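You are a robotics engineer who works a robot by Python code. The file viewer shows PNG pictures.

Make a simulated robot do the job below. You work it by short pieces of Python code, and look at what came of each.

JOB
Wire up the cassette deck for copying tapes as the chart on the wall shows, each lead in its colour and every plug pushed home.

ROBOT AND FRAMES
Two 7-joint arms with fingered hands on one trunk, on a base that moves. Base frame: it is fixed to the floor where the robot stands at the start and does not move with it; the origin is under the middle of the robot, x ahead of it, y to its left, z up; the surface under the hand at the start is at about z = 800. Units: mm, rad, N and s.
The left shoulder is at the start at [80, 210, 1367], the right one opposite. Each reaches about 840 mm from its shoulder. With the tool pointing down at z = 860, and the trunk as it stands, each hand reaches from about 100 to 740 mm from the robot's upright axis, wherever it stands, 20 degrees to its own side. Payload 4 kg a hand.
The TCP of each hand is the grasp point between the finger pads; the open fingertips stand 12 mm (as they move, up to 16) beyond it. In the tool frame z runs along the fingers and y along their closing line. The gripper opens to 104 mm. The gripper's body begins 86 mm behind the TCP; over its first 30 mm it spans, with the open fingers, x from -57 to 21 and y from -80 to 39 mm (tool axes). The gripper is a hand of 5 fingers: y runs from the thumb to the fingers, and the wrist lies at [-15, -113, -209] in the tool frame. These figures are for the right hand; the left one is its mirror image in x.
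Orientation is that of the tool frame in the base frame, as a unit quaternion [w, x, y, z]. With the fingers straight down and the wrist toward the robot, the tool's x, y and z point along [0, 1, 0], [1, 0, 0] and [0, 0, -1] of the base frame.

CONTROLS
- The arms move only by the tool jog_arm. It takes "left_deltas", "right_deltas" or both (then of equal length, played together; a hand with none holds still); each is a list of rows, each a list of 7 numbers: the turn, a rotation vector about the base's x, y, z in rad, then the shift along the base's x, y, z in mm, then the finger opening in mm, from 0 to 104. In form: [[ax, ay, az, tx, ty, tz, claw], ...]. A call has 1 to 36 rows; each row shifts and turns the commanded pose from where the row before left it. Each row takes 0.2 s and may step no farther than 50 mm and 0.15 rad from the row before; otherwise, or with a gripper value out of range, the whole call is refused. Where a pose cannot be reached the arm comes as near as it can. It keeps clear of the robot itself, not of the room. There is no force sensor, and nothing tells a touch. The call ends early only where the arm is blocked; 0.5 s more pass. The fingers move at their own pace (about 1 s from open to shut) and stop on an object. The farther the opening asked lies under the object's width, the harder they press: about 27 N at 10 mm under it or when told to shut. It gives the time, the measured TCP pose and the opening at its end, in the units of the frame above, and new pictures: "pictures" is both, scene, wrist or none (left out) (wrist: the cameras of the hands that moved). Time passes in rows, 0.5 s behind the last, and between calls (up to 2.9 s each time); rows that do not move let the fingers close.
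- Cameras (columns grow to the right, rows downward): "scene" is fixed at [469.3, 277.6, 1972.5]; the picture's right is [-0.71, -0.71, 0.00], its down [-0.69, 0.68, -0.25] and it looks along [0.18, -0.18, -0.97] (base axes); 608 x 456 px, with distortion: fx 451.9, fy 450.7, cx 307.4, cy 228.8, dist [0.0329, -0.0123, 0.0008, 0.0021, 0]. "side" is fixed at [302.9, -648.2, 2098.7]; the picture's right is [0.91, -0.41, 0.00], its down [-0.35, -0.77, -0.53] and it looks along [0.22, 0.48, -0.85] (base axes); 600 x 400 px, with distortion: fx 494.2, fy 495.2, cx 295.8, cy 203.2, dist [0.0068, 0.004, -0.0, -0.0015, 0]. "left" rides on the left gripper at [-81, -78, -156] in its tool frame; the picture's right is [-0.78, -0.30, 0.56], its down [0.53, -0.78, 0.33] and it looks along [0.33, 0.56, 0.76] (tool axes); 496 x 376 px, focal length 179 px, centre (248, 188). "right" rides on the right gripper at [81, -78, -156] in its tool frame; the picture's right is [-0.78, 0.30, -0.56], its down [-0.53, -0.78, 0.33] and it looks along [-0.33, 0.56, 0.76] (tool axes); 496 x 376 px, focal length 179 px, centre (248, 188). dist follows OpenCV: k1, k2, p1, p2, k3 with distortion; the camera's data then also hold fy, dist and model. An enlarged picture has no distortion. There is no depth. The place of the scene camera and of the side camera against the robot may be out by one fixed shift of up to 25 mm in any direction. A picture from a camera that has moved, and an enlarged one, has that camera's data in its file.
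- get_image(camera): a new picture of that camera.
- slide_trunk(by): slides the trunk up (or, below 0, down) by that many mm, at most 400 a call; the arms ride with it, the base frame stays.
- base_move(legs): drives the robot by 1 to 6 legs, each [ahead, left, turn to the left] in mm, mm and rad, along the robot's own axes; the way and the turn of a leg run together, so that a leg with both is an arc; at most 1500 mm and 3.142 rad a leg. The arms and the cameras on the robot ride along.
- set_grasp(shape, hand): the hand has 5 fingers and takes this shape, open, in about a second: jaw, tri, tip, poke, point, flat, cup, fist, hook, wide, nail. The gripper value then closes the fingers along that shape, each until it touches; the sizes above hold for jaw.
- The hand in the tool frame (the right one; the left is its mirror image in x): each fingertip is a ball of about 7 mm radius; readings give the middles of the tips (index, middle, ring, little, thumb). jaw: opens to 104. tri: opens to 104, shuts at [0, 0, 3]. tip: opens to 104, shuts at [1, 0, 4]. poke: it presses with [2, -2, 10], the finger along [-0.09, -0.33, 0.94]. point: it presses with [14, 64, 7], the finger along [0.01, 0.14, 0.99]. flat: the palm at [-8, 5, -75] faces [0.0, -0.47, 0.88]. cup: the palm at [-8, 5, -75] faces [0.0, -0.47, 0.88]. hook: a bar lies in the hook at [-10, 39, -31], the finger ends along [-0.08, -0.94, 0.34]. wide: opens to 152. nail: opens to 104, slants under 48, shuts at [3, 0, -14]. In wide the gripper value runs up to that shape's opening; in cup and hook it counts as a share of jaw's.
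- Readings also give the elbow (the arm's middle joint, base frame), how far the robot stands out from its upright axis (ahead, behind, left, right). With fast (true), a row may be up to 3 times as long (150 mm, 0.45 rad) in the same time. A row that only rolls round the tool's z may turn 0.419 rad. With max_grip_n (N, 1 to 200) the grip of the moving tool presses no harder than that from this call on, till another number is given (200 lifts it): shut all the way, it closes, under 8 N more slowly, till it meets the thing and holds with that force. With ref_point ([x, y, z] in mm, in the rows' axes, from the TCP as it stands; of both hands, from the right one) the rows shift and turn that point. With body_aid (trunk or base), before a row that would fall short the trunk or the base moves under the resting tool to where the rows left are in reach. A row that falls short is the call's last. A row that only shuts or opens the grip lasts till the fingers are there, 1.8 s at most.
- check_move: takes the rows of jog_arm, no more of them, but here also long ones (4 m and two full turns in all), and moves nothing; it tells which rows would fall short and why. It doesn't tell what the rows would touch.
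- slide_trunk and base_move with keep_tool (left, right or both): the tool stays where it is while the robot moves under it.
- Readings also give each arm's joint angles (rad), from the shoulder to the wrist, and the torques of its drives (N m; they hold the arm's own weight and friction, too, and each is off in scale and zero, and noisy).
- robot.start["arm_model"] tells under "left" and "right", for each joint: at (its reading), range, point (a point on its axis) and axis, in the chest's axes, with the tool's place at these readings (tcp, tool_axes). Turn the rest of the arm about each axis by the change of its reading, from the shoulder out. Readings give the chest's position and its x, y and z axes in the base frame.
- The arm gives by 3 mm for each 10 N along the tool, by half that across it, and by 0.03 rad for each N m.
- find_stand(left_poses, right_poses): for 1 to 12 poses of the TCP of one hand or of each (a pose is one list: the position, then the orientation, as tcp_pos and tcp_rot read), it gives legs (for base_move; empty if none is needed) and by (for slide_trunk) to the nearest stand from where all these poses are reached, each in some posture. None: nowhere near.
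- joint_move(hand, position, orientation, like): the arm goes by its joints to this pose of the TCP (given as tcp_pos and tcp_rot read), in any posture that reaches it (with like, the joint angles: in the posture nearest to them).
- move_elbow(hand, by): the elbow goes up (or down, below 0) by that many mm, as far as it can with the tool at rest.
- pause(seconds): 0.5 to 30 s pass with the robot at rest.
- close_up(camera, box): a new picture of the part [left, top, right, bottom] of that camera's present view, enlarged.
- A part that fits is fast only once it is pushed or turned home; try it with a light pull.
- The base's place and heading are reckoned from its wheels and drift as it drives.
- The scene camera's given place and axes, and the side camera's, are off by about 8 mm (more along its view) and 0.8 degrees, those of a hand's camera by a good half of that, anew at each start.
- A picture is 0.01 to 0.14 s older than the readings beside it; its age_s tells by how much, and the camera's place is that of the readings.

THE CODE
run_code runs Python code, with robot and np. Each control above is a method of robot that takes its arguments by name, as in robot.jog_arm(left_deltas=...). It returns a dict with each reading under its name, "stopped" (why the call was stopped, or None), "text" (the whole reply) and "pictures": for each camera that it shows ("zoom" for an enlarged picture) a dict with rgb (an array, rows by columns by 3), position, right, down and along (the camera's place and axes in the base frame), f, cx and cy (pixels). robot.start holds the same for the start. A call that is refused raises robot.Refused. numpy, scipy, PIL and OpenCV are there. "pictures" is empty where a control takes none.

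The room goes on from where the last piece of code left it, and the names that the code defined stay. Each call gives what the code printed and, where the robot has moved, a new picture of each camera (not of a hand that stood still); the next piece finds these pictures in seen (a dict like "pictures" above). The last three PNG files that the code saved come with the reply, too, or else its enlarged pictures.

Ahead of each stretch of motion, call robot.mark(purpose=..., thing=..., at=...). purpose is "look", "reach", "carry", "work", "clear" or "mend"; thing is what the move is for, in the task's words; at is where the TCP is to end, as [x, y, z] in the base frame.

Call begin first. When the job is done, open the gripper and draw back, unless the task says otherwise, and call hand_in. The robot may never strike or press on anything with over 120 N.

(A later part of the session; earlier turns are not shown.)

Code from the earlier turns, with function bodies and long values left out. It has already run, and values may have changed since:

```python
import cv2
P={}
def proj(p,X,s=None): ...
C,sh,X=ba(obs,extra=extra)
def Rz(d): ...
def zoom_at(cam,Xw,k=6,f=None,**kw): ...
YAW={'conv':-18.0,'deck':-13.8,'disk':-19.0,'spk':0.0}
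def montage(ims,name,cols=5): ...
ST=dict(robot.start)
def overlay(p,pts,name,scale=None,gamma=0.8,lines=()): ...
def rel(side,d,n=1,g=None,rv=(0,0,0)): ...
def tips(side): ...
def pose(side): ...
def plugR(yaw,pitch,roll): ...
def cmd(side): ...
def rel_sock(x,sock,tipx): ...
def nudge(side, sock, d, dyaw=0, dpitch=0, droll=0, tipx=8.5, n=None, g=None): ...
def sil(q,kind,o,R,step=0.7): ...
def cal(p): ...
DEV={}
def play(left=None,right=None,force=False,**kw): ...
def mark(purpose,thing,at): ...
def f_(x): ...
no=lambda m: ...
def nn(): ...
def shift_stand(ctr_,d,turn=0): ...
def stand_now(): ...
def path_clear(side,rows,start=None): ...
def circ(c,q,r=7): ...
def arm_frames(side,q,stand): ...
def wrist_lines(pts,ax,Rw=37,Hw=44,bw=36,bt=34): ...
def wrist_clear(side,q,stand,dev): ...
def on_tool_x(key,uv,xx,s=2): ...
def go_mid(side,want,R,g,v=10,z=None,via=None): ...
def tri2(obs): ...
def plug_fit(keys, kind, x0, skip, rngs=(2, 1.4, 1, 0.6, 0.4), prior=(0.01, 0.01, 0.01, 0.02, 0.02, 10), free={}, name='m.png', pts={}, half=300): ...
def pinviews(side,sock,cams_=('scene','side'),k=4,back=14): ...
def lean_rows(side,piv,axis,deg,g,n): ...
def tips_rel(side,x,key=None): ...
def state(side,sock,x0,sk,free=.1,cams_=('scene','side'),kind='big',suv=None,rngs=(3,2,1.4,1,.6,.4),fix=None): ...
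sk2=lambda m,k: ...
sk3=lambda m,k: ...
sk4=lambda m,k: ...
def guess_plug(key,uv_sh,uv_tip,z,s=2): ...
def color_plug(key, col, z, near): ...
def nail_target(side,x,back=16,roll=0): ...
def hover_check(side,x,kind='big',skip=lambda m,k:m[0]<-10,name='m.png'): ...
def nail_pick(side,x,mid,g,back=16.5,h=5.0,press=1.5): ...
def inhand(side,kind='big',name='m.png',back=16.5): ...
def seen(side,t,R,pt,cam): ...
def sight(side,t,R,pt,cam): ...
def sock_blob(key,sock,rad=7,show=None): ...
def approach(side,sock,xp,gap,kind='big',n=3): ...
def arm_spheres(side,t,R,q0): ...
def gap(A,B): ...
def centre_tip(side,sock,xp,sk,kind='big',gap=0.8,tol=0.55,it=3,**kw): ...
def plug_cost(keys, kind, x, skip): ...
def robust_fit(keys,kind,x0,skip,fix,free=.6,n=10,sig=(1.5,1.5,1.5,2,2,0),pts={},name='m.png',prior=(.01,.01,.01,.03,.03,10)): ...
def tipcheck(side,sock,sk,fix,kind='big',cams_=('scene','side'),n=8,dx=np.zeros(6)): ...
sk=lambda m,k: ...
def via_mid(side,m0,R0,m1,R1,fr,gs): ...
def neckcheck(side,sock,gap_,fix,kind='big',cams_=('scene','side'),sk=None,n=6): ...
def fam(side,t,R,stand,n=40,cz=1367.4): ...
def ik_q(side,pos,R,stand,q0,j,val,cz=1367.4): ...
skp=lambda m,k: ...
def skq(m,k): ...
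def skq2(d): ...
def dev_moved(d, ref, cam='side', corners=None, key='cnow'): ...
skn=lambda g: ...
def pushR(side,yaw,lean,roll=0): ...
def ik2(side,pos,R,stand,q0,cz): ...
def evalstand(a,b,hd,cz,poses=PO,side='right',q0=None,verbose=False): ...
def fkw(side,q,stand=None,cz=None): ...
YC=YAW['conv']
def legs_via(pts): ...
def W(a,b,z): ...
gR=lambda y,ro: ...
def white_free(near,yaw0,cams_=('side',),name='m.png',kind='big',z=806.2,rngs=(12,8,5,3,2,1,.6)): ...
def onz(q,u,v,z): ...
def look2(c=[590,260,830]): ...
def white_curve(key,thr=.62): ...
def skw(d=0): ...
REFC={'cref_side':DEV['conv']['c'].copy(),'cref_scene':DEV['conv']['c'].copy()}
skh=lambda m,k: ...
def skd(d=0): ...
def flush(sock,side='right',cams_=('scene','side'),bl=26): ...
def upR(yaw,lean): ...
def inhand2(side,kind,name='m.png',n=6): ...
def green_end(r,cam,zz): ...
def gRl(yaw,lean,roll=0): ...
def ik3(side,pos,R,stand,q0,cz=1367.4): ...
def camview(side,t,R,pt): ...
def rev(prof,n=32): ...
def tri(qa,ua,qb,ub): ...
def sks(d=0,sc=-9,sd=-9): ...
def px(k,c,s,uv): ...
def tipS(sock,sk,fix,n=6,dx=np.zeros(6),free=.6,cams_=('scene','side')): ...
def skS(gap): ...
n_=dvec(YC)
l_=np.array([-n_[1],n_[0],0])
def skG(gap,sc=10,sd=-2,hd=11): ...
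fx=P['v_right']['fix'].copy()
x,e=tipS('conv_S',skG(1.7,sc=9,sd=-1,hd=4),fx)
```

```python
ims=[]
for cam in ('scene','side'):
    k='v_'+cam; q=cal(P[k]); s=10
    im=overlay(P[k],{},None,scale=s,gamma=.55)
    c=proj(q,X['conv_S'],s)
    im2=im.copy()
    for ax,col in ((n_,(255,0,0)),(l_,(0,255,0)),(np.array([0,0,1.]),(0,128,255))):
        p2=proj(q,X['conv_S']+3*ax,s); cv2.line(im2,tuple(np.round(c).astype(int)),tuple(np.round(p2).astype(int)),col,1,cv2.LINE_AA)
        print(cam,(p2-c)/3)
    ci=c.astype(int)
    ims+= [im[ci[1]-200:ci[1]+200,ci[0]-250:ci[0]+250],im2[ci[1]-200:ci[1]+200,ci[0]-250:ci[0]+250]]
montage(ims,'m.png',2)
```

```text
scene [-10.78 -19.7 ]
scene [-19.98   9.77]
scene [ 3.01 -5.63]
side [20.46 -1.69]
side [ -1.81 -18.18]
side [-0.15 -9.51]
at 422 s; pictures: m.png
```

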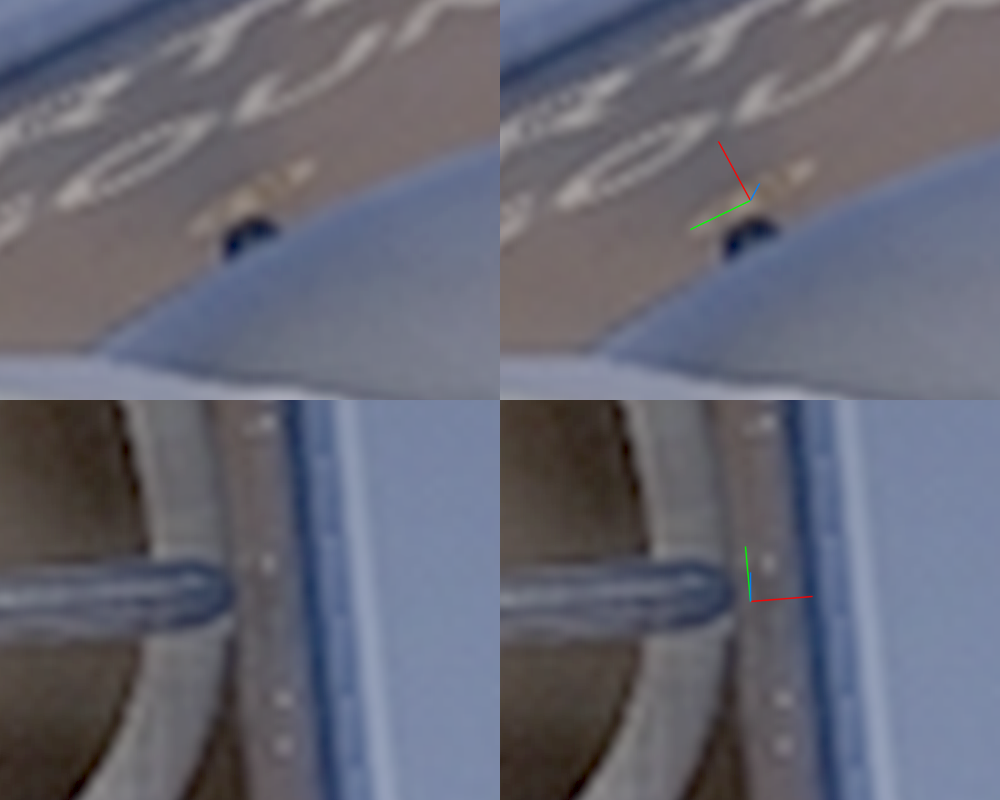

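```python
print(fx, P['v_right']['fix'])
keys=['v_right','v_scene','v_side']
def skG2(m,k):
    if k=='v_right': return m[0]<-35 or -25<m[0]<-13 or m[0]>-2
    if k=='v_scene': return m[0]<12
    return m[0]<-1 or m[0]>13.9
x0=x.copy()
xx=robust_fit(keys,'small',x0,skG2,fx,pts={'S':X['conv_S']},n=8,free=.6,sig=(.5,.5,.5,1,1,0)); rel_sock(xx,'conv_S',14)
```

```text
[-1.09  0.77  0.16] [3.29 1.6  6.59]
edge strength [16.32 16.58 16.42]
v_right fix [0.54 1.95 5.34]
  v_right 69 med|e| 0.10;  v_scene 13 med|e| 0.06;  v_side 71 med|e| 0.04;
fit [538.64 -59.46 840.62 -19.12  -0.57   2.07]
tip vs socket (along,left,up) [-0.63  0.77 -0.34] yaw err -0.3 pitch -0.6 roll 2.1
at 422 s; pictures: m.png
```

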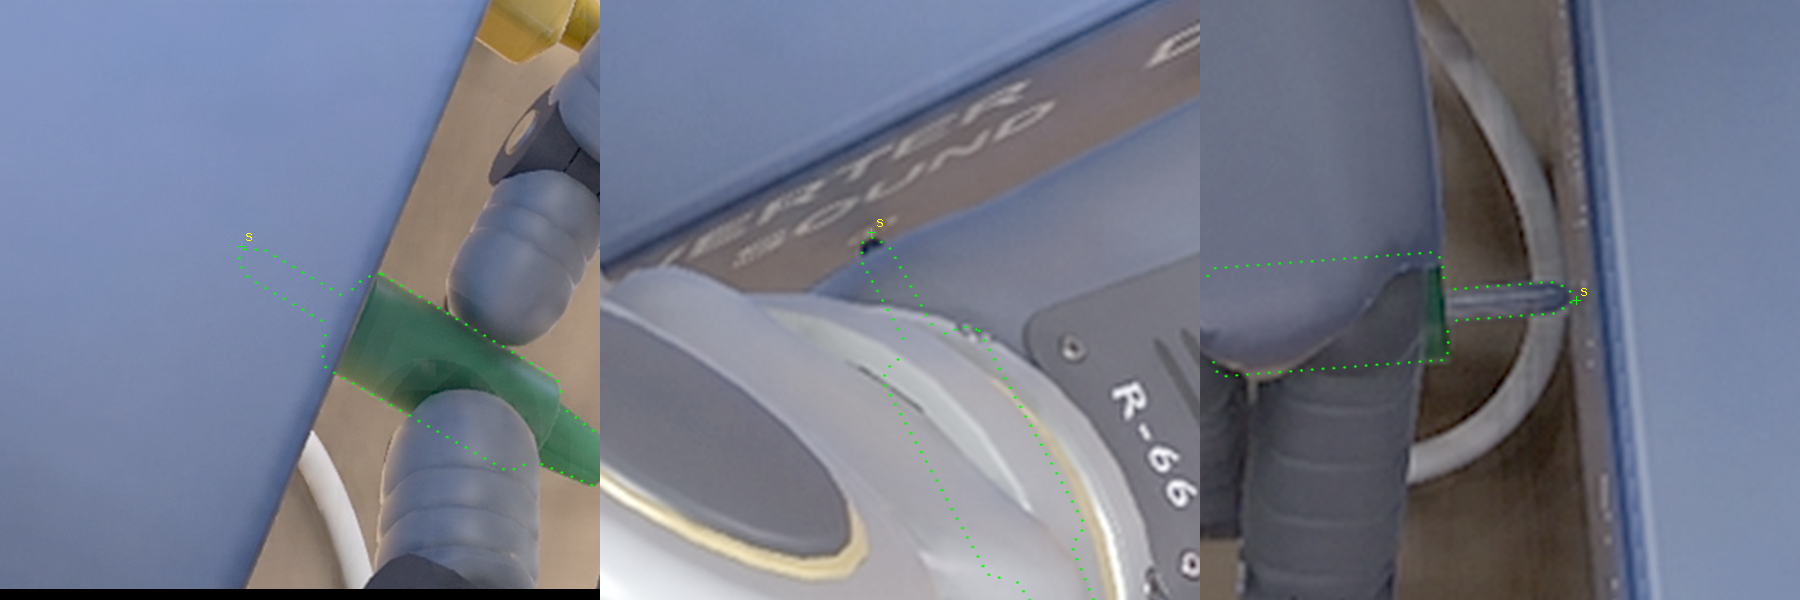

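```python
r=play(right=nudge('right','conv_S',[-0.3,-0.85,0.4],tipx=14,n=1))
def tipviews(sock,s=10):
    ims=[]
    for cam in ('scene','side'):
        k='v_'+cam; zoom_at(cam,X[sock]-14*n_,k=6,key=k); q=cal(P[k])
        im=overlay(P[k],{},None,scale=s,gamma=.55); c=proj(q,X[sock],s); im2=im.copy()
        for ax,col in ((n_,(255,0,0)),(l_,(0,255,0)),(np.array([0,0,1.]),(0,128,255))):
            p2=proj(q,X[sock]+3*ax,s); cv2.line(im2,tuple(np.round(c).astype(int)),tuple(np.round(p2).astype(int)),col,1,cv2.LINE_AA)
        for sg in (-1,1):
            d=proj(q,X[sock]-10*n_,s)-c; nn=np.array([-d[1],d[0]])/np.linalg.norm(d); pm=np.linalg.norm(d)/10
            cv2.line(im2,tuple(np.round(c+sg*1.75*pm*nn).astype(int)),tuple(np.round(c+d+sg*1.75*pm*nn).astype(int)),(255,255,0),1,cv2.LINE_AA)
        ci=c.astype(int); ims+= [im[ci[1]-200:ci[1]+200,ci[0]-300:ci[0]+200],im2[ci[1]-200:ci[1]+200,ci[0]-300:ci[0]+200]]
    montage(ims,'m.png',2); print('lag',Rz(-YC)@(cmd('right')[0]-pose('right')[0]),'w',ST['right_gripper_width'])
tipviews('conv_S')
```

```text
right at [520.47 -56.52 830.53] err [ 0.48 -0.48 -0.12] [-2. -2.  2.] w 5.7 q [-0.99  0.31  1.31  1.3  -0.88 -1.6   2.02]
lag [-1.18  1.14 -0.05] w 5.7
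at 422 s; pictures: scene, side, m.png
```

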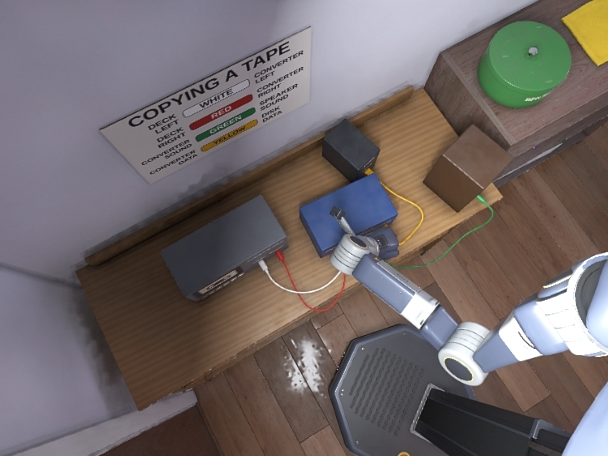

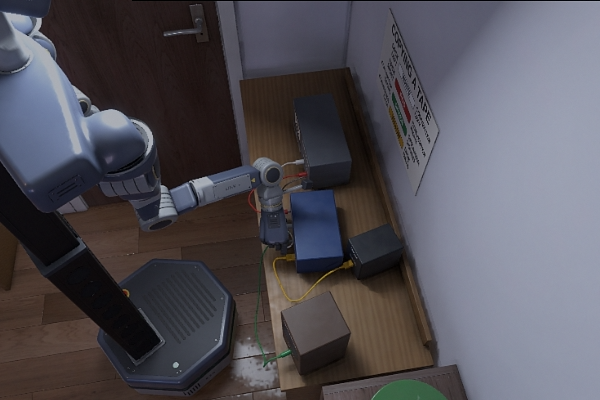

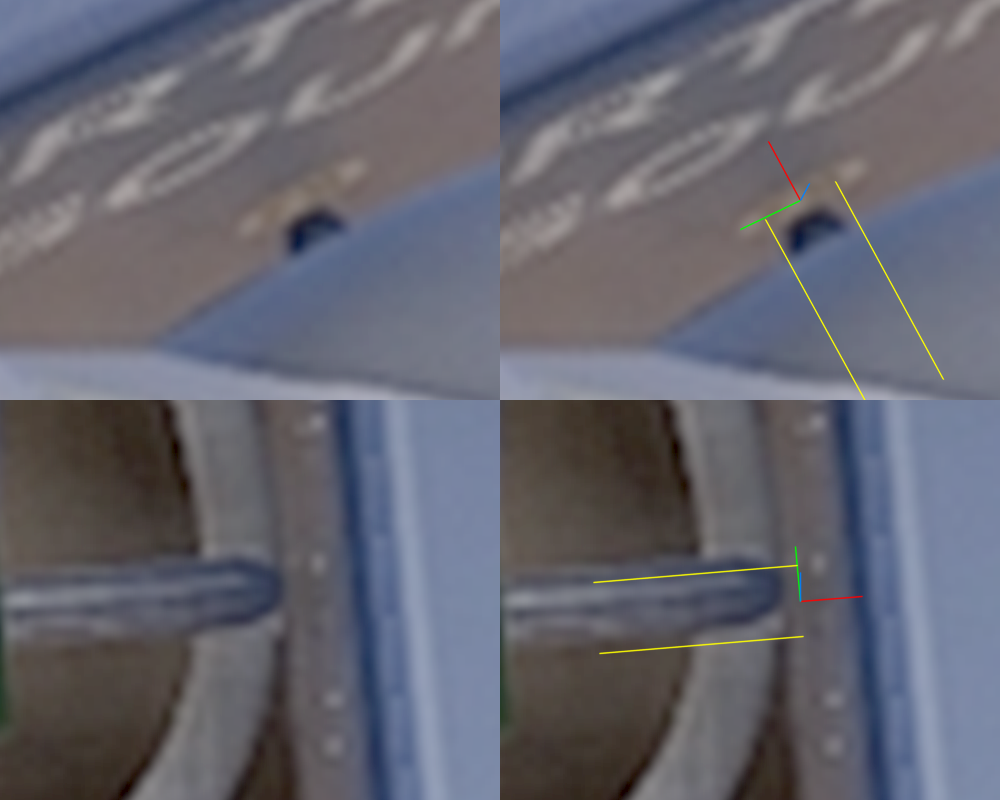

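```python
mark('work','green plug into converter SOUND',cmd('right')[0]+14*n_)
S_=Rz(YC)
rows=rel('right',S_@np.array([0.3,-0.25,-0.4]),1)+rel('right',S_@np.array([1.0,0,0]),1)+rel('right',S_@np.array([4.2,0,0]),2)
r=play(right=rows,force=True)
tipviews('conv_S')
```

```text
right at [525.04 -58.9  829.47] err [-0.22 -0.71 -0.75] [-1. -2.  2.] w 5.7 q [-0.96  0.33  1.29  1.28 -0.9  -1.59  2.01]
lag [-1.24  1.33  1.06] w 5.7
at 424 s; pictures: scene, right, side, m.png
```

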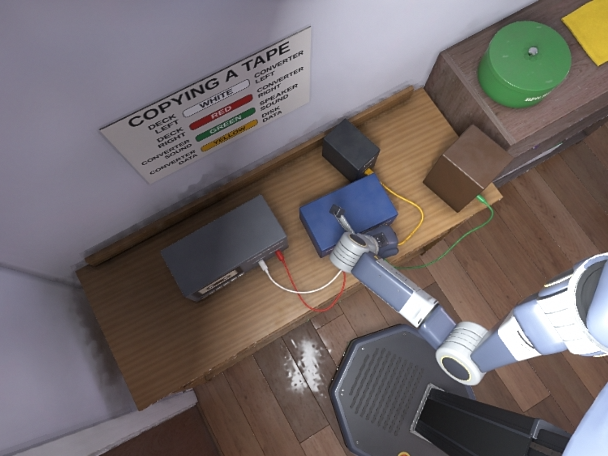

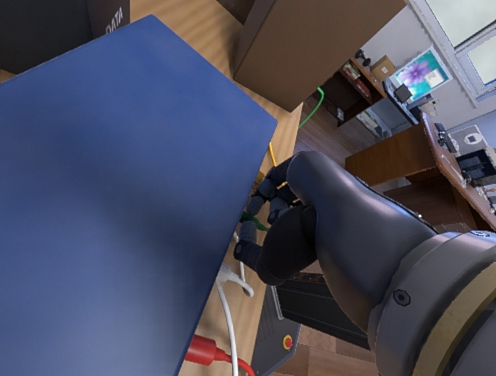

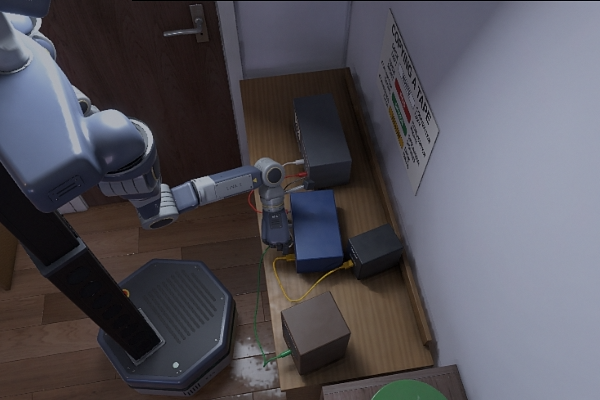

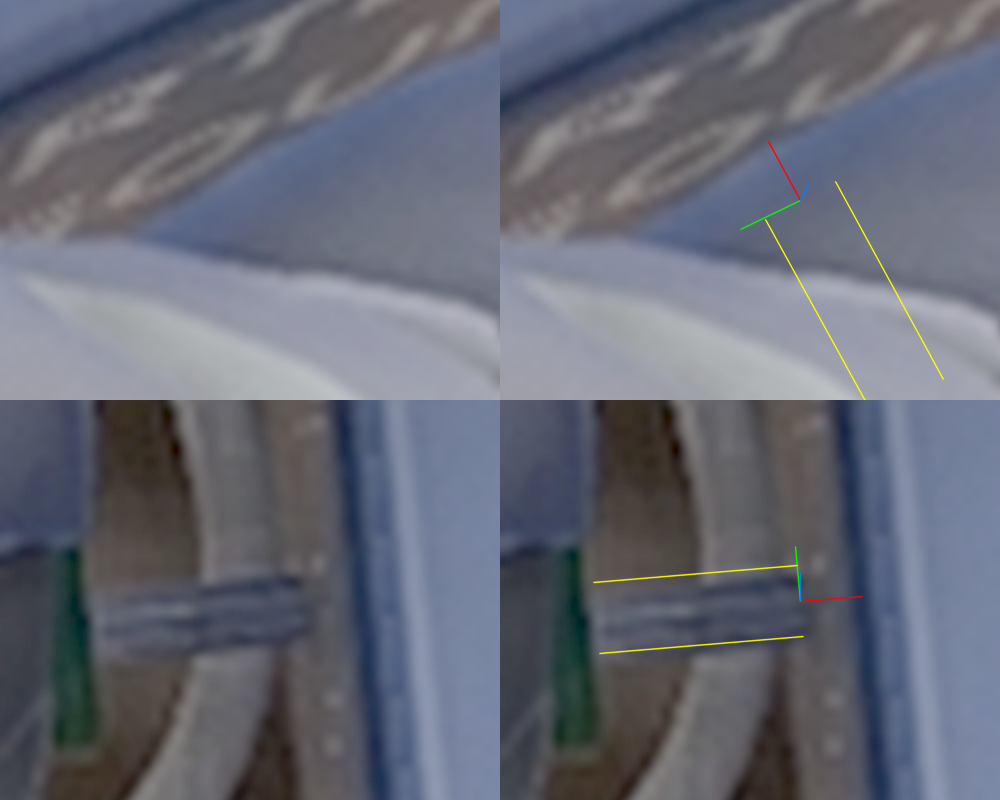

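```python
for t in tips('right'): print(Rz(-YC)@(t-X['conv_S']))
print(Rz(-YC)@(pose('right')[0]-X['conv_S']), Rz(-YC)@pose('right')[1])
zoom_at('side',X['conv_S']+np.array([0,0,20]),k=6,key='a1'); zoom_at('right',X['conv_S']-20*n_,k=3,key='a2')
montage([overlay(P['a1'],{},None,scale=2,gamma=.55),overlay(P['a2'],{},None,scale=2,gamma=.55)],'m.png',2)
```

```text
[-23.95 -13.52   1.09]
[-38.35  -2.62  45.3 ]
[-54.22  -1.14  52.63]
[-66.7   -0.3   56.18]
[-26.11   8.87   4.14]
[-26.45  -3.83 -11.89] [[ 1.    0.    0.05]
 [ 0.   -1.    0.04]
 [ 0.05 -0.04 -1.  ]]
at 424 s; pictures: none, as the robot has not moved
```

View /workdir/runs/start0/m.png

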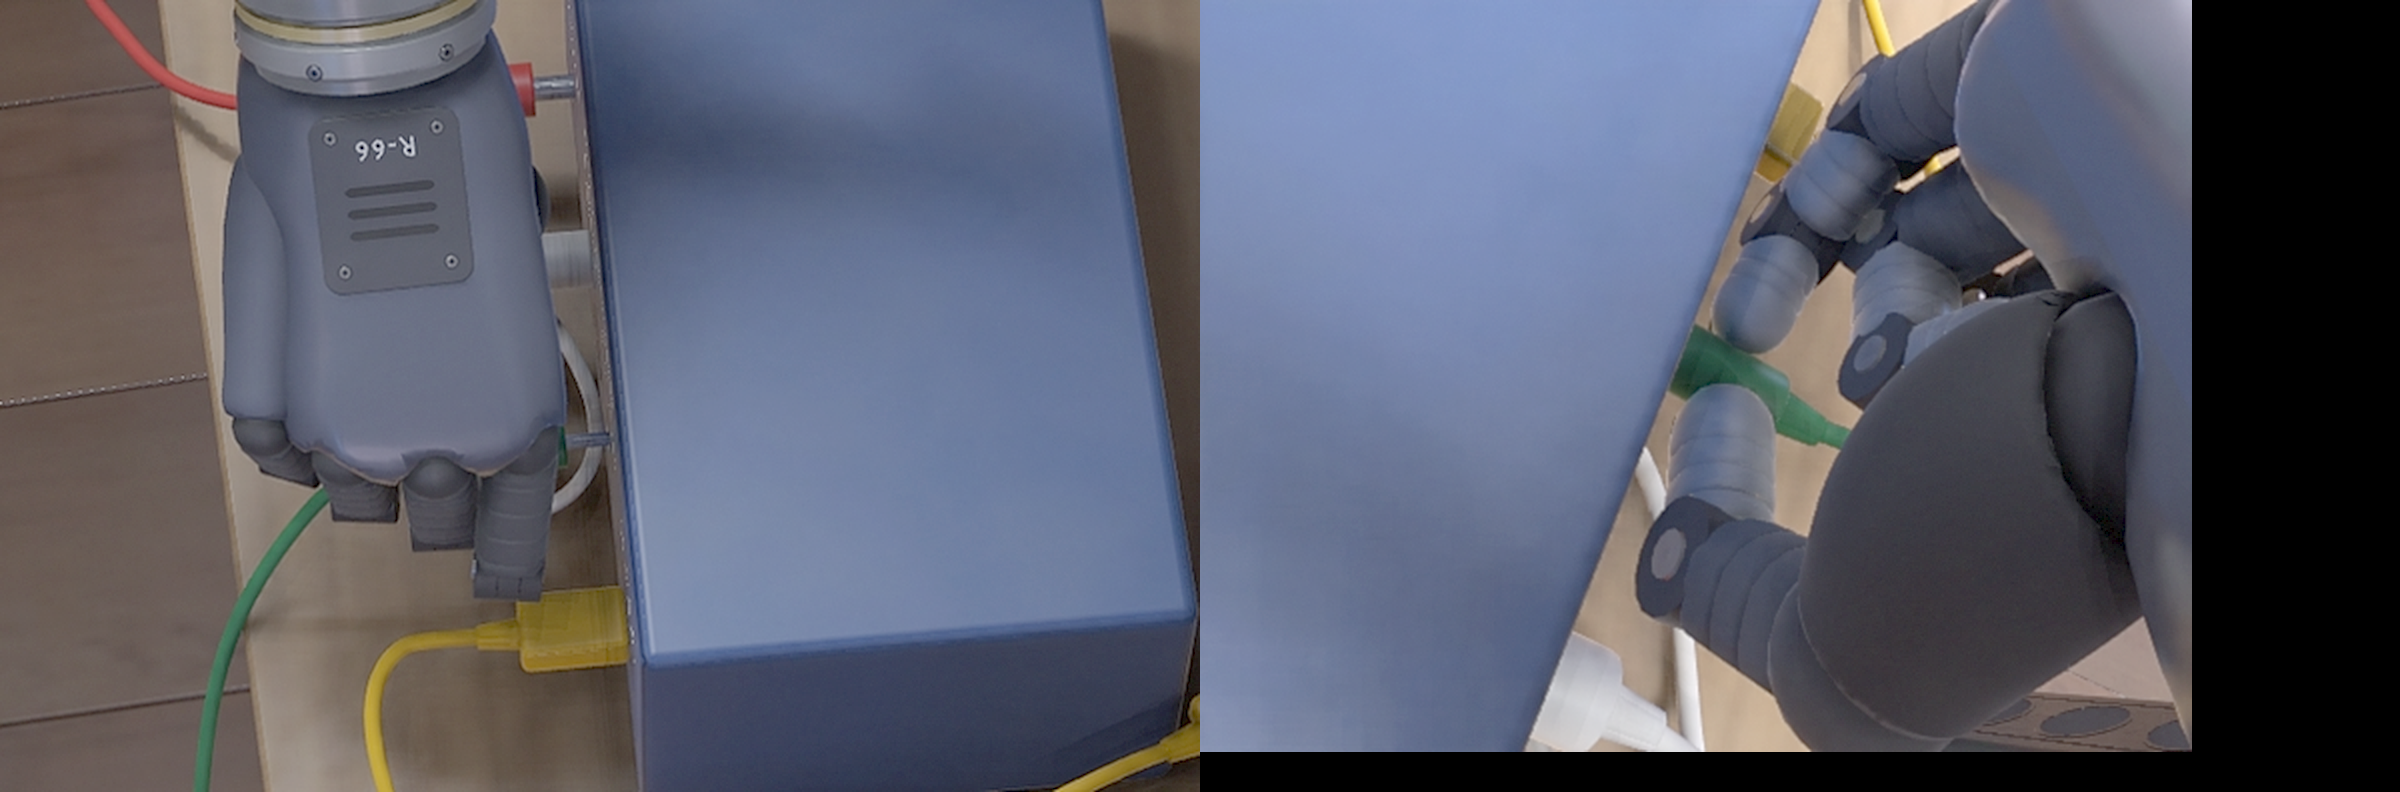

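```python
r=play(right=rel('right',S_@np.array([2.5,0.1,0.2]),1),force=True)
r=play(right=rel('right',[0,0,0],1)+rel('right',S_@np.array([8.5,0,0]),4),force=True,max_grip_n=22)
tipviews('conv_S'); dev_moved('conv','cref_scene','scene',['conv_tBL','conv_tBR','conv_tFR'])
zoom_at('side',X['conv_S']+np.array([0,0,20]),k=6,key='a1'); zoom_at('right',X['conv_S']-20*n_,k=3,key='a2')
montage([overlay(P['a1'],{'S':X['conv_S']},None,scale=2,gamma=.55)[200:700,200:900],overlay(P['a2'],{'S':X['conv_S']},None,scale=2,gamma=.55)[150:650,150:850]],'m2.png',2)
```

```text
right at [525.28 -59.44 830.97] err [-2.32 -0.34  0.78] [ 0. -0. -1.] w 5.7 q [-0.94  0.33  1.29  1.27 -0.9  -1.58  2.  ]
right at [531.42 -61.51 831.05] err [-3.52  0.42  0.62] [ 1.  2. -2.] w 3.9 q [-0.89  0.36  1.27  1.25 -0.93 -1.57  1.99]
lag [1.87 1.18 0.52] w 3.9
moved {'conv_tBL': (array([-2.4,  1.2]), 0.99), 'conv_tBR': (array([-2.5,  1.3]), 0.99), 'conv_tFR': (array([-2.2,  1.5]), 0.98)}
at 425 s; pictures: scene, right, side, m.png, m2.png
```

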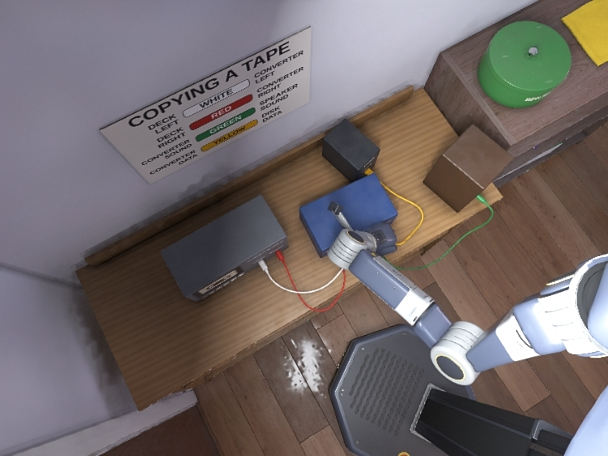

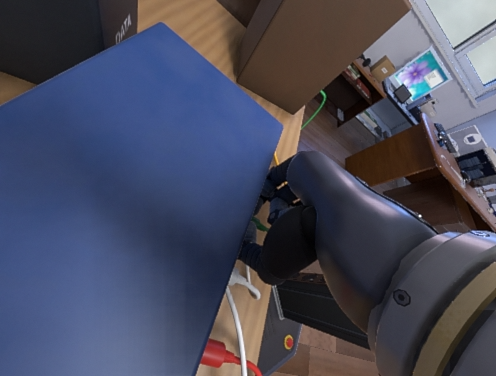

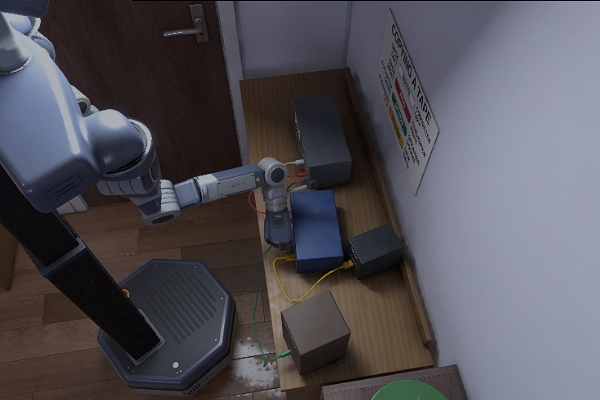

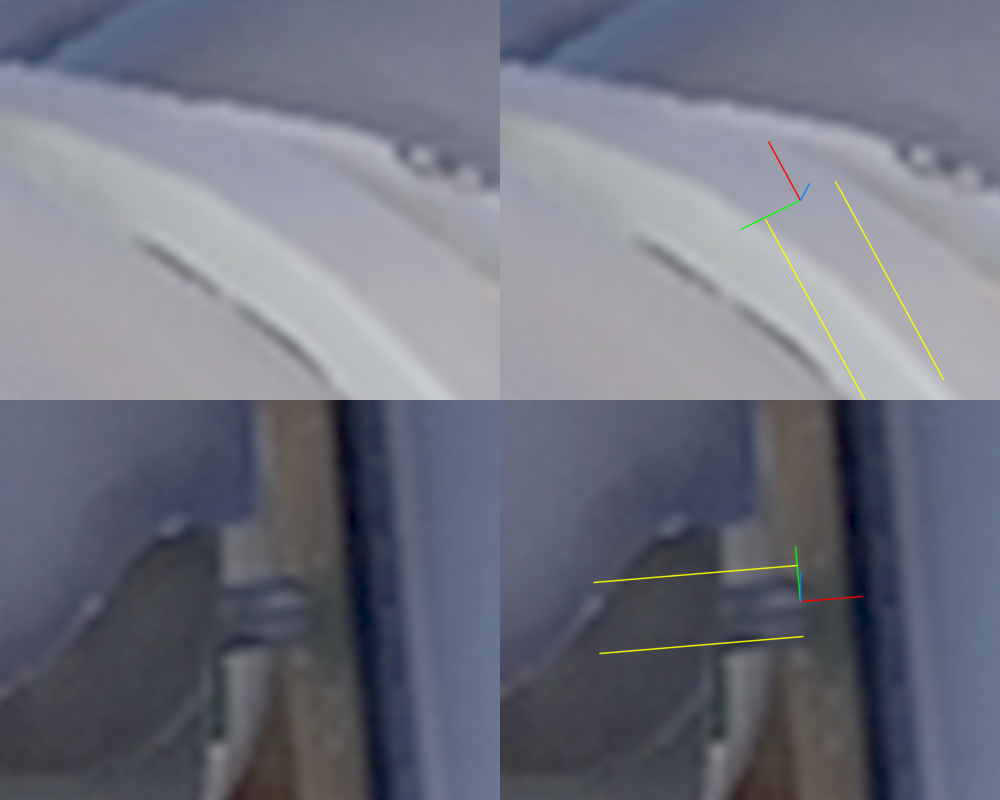

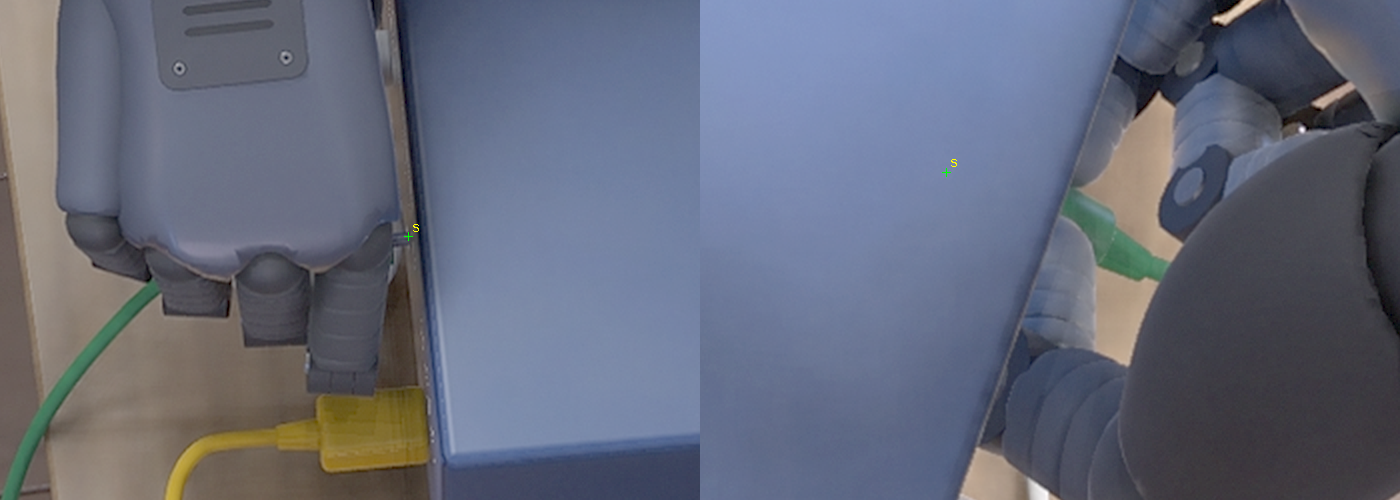

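```python
T_=tips('right'); print([ (Rz(-YC)@(T_[i]-X['conv_S'])).round(2) for i in (0,4)])
print(P['cref_scene'].get('box'),P['cnow'].get('box'), P['cref_scene']['cx'],P['cnow']['cx'],P['cref_scene']['cy'],P['cnow']['cy'])
print(REFC.keys(), REFC['cref_scene'], DEV['conv']['c'])
montage([overlay(P['cref_scene'],{k:X[k] for k in X if k.startswith('conv_')},None,scale=1.5),overlay(P['cnow'],{k:X[k] for k in X if k.startswith('conv_')},None,scale=1.5)],'m.png',2)
```

```text
[array([-17.33, -13.1 ,   2.3 ]), array([-19.82,   8.6 ,   5.29])]
None None 182.4 182.5 280.4 283.3
dict_keys(['cref_side', 'cref_scene', 'dref_side', 'dref_scene', 'sref_side']) [621.51 -62.13 889.54] [621.51 -62.13 889.54]
at 425 s; pictures: m.png
```

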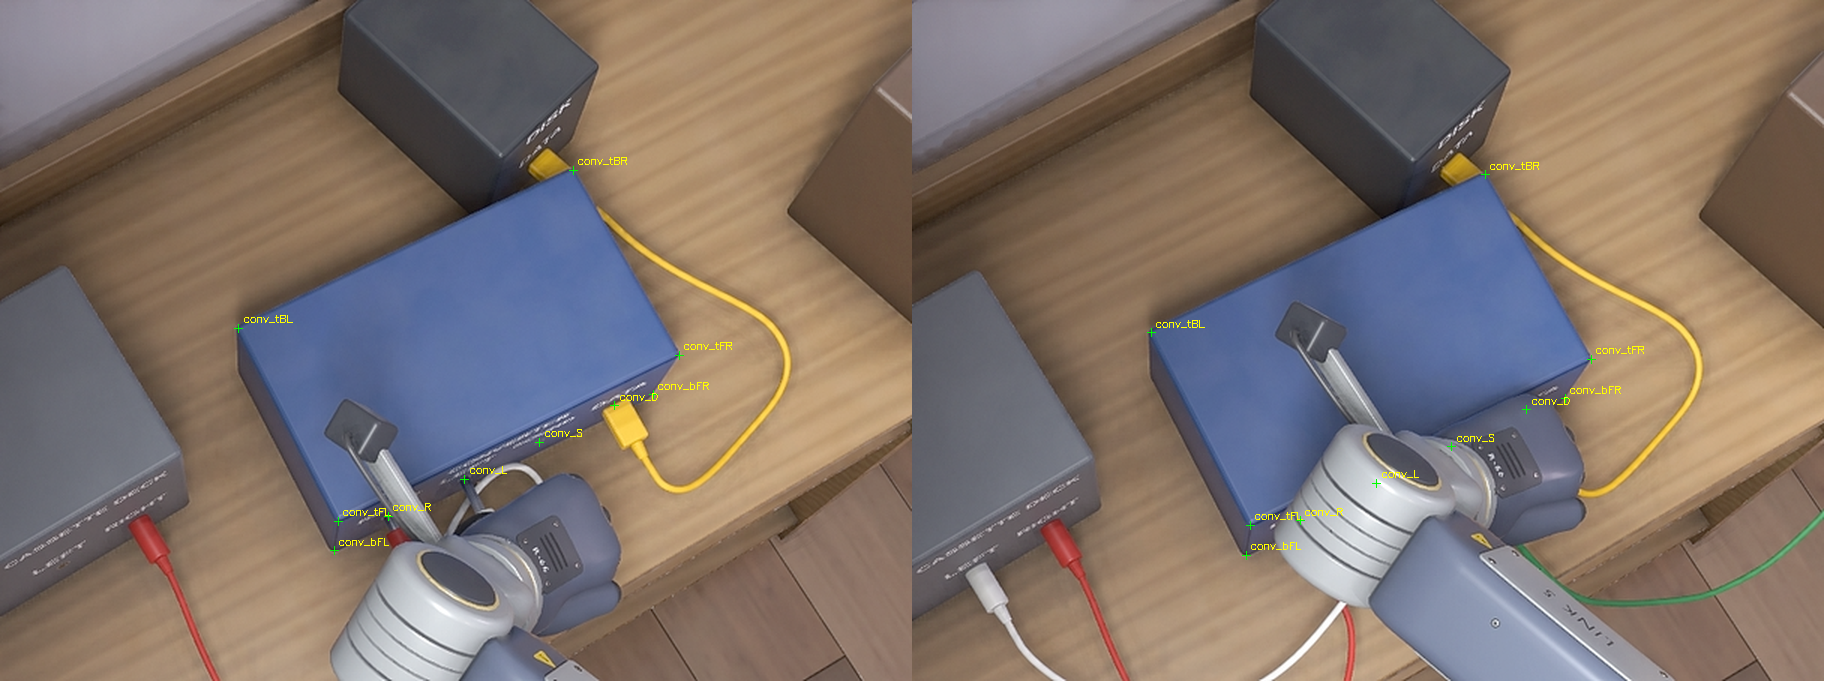

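```python
P['cref_scene']=P['cnow']; 
mark('reach','neck of the green plug',cmd('right')[0]-22*n_)
rows=rel('right',S_@np.array([-3,0,0]),1)+rel('right',[0,0,0],1,g=18)+rel('right',S_@np.array([-10,0.3,-0.8]),1,g=18)+rel('right',S_@np.array([-9.3,0.4,-2.5]),1,g=18)
r=play(right=rows,force=True)
xg=neckcheck('right','conv_S',4.2,fx,kind='small',cams_=('side',),sk=lambda m,k:(m[0]>2 or m[0]<-24) if k=='v_right' else (m[0]>3 or m[0]<-14))
```

```text
right at [513.77 -53.6  827.53] err [0.75 0.37 0.22] [-0. -3.  0.] w 18.6 q [-1.03  0.29  1.32  1.3  -0.85 -1.61  2.05]
edge strength [ 6.82 18.16]
v_right fix [-1.06  0.87 10.46]
  v_right 44 med|e| 0.01;  v_side 78 med|e| 0.04;
fit [547.02 -66.68 846.24 -17.81   4.33   0.  ]
tip vs socket (along,left,up) [-4.36 -3.29  5.42] yaw err 1.0 pitch 4.3 roll 0.0
index [-34.77 -15.32   6.59] thumb [-35.35  20.2    9.99] mid [-35.06   2.44   8.29]
lag [-0.68  0.08  0.52] w 18.6
at 427 s; pictures: scene, right, side, m.png
```

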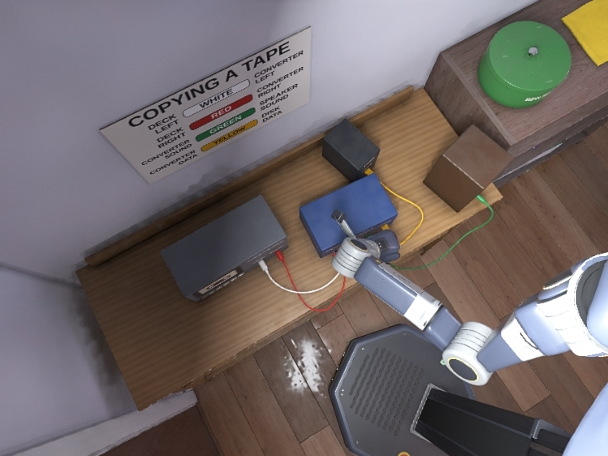

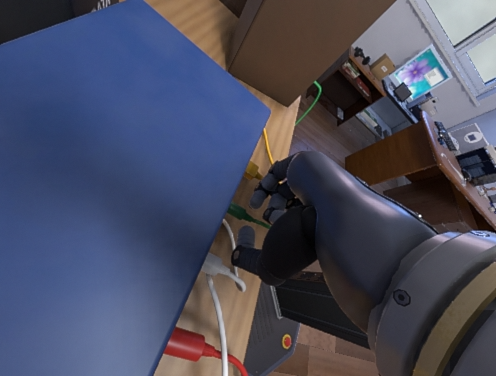

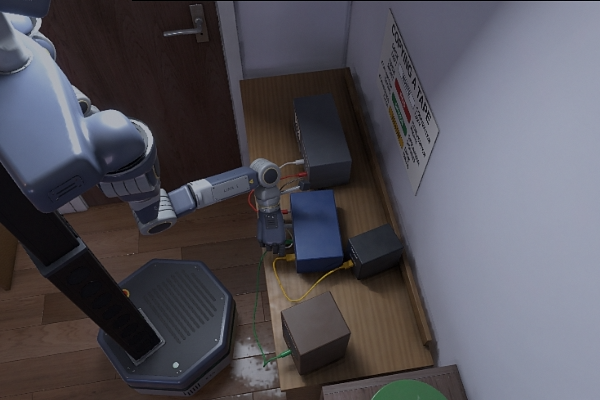

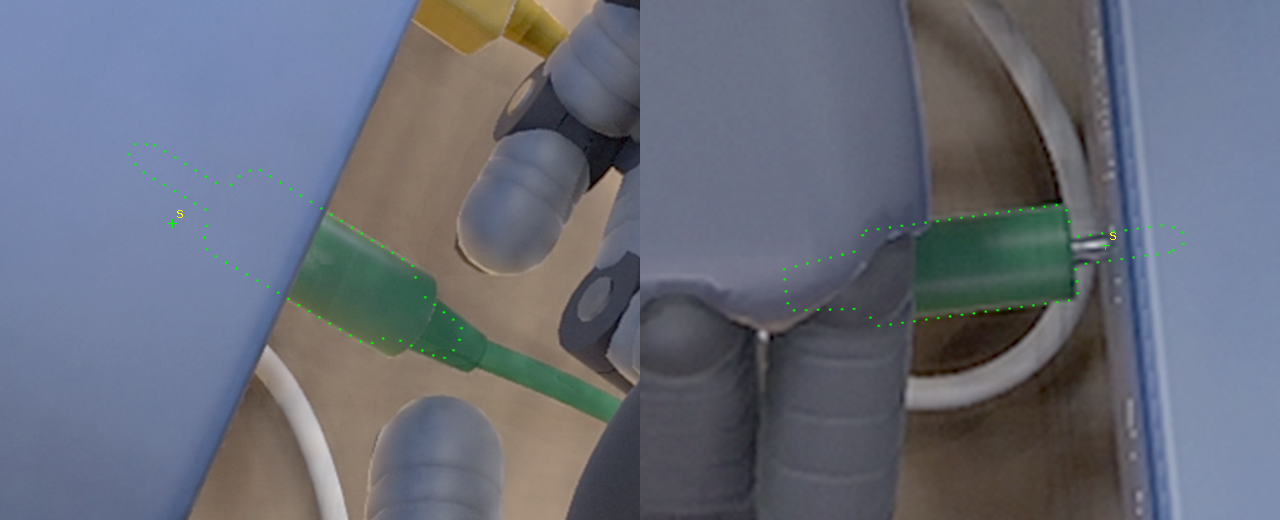

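```python
T_=tips('right'); print([ (Rz(-YC)@(T_[i]-X['conv_S'])).round(2) for i in (0,4)], Rz(-YC)@(cmd('right')[0]-X['conv_S']))
P['v_right']['fix']=fx.copy()
q=cal(P['v_right']); s=4
im=overlay(P['v_right'],{'i':T_[0]+fx,'t':T_[4]+fx,'n35':X['conv_S']-39.3*n_,'b26':X['conv_S']-30.3*n_},None,scale=s,gamma=.55)
S,pm=sil(q,'small',X['conv_S']-4.3*n_,plugR(YC,0,0),1.5)
for a in S[:,3:5]: cv2.circle(im,tuple(np.round(((a+.5)*s-.5)*16).astype(int)),10,(0,255,0),-1,cv2.LINE_AA,4)
c=proj(q,X['conv_S']-30*n_,s).astype(int); montage([im[max(c[1]-300,0):c[1]+300,max(c[0]-400,0):c[0]+400]],'m.png')
```

```text
[array([-37.96, -19.73,  -1.09]), array([-39.45,  15.77,   2.25])] [-40.48  -2.06 -13.44]
at 427 s; pictures: m.png
```

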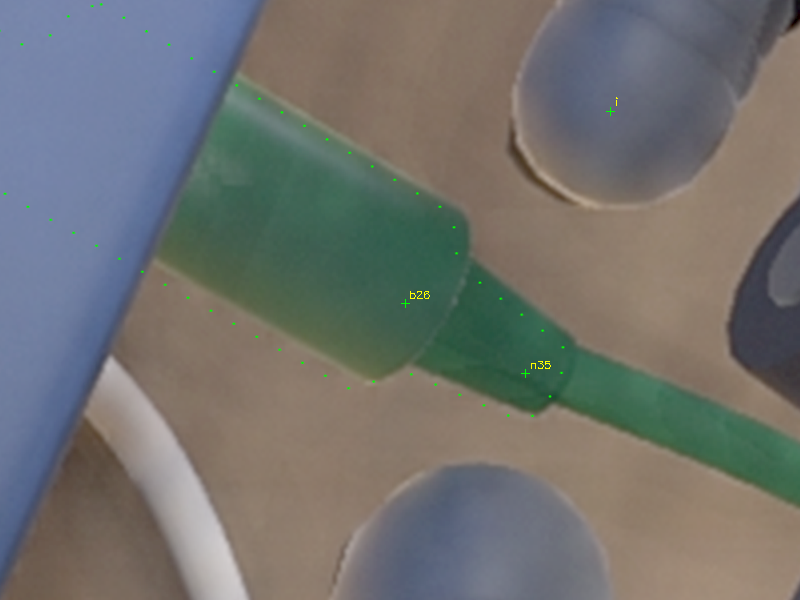

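```python
mark('work','green plug home in converter SOUND',cmd('right')[0]+13*n_)
r=play(right=rel('right',S_@np.array([0.5,0.9,-0.3]),1,g=0)+rel('right',[0,0,0],2,g=0),force=True,max_grip_n=14)
r=play(right=rel('right',S_@np.array([12.5,0,0]),5,g=0),force=True)
flush('conv_S',cams_=('side','right')); dev_moved('conv','cref_scene','scene',['conv_tBL','conv_tBR','conv_tFR'])
T_=tips('right'); print([ (Rz(-YC)@(T_[i]-X['conv_S'])).round(2) for i in (0,4)])
```

```text
right at [514.68 -53.6  826.52] err [ 0.68 -0.43 -0.56] [-0.  1.  2.] w 2.7 q [-1.03  0.29  1.31  1.29 -0.85 -1.61  2.05]
right at [520.9  -56.77 826.65] err [-5.14  0.52 -0.26] [ 1.  2. -3.] w 0.2 q [-0.95  0.33  1.28  1.26 -0.89 -1.58  2.02]
lag [2.35 1.62 0.53]
moved {'conv_tBL': (array([0.1, 0.2]), 1.0), 'conv_tBR': (array([0.3, 0.1]), 0.99), 'conv_tFR': (array([0.3, 0.1]), 0.99)}
[array([-27.76,  -8.01,  -0.12]), array([-30.61,   6.63,   1.89])]
at 430 s; pictures: scene, right, side, m.png
```

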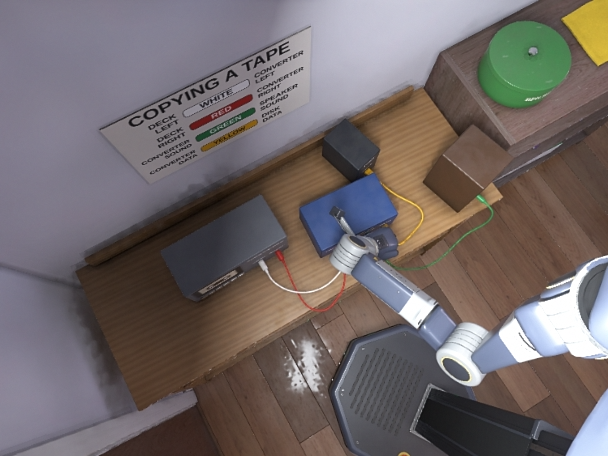

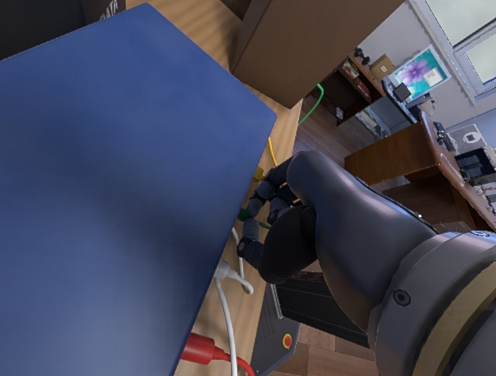

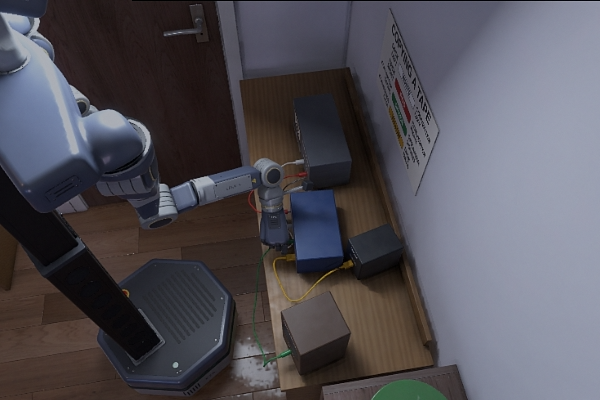

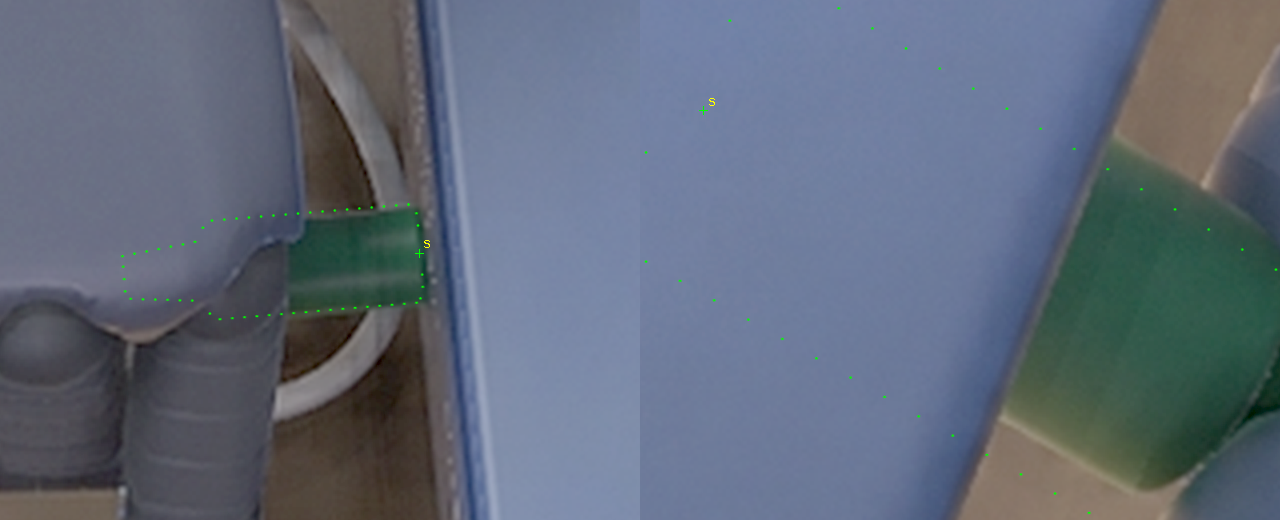

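```python
r=play(right=rel('right',S_@np.array([1.5,0,0]),1,g=0)+rel('right',[0,0,0],1,g=0)+rel('right',S_@np.array([-11.5,0,0]),3,g=0),force=True)
flush('conv_S',cams_=('side',)); dev_moved('conv','cref_scene','scene',['conv_tBL','conv_tBR','conv_tFR'])
T_=tips('right'); print([ (Rz(-YC)@(T_[i]-X['conv_S'])).round(2) for i in (0,4)])
zoom_at('side',X['conv_R']-30*n_,k=6,key='a1'); zoom_at('right',X['conv_R']-30*n_,k=2.5,key='a2'); zoom_at('scene',X['conv_R']-30*n_,k=5,key='a3')
montage([overlay(P[k],{'R':X['conv_R']},None,scale=1.3,gamma=.6) for k in('a1','a2','a3')],'m2.png',3)
```

```text
right at [519.26 -56.37 827.25] err [ 4.25 -2.41  0.42] [-1. -4.  2.] w 0.2 q [-1.    0.3   1.3   1.29 -0.86 -1.6   2.04]
lag [-3.92  1.4   0.56]
moved {'conv_tBL': (array([0.1, 0.2]), 0.99), 'conv_tBR': (array([0.3, 0.1]), 0.99), 'conv_tFR': (array([0.3, 0.1]), 0.99)}
[array([-30.1 ,  -8.09,  -0.02]), array([-32.41,   6.04,   1.82])]
at 431 s; pictures: scene, left, side, m.png
```

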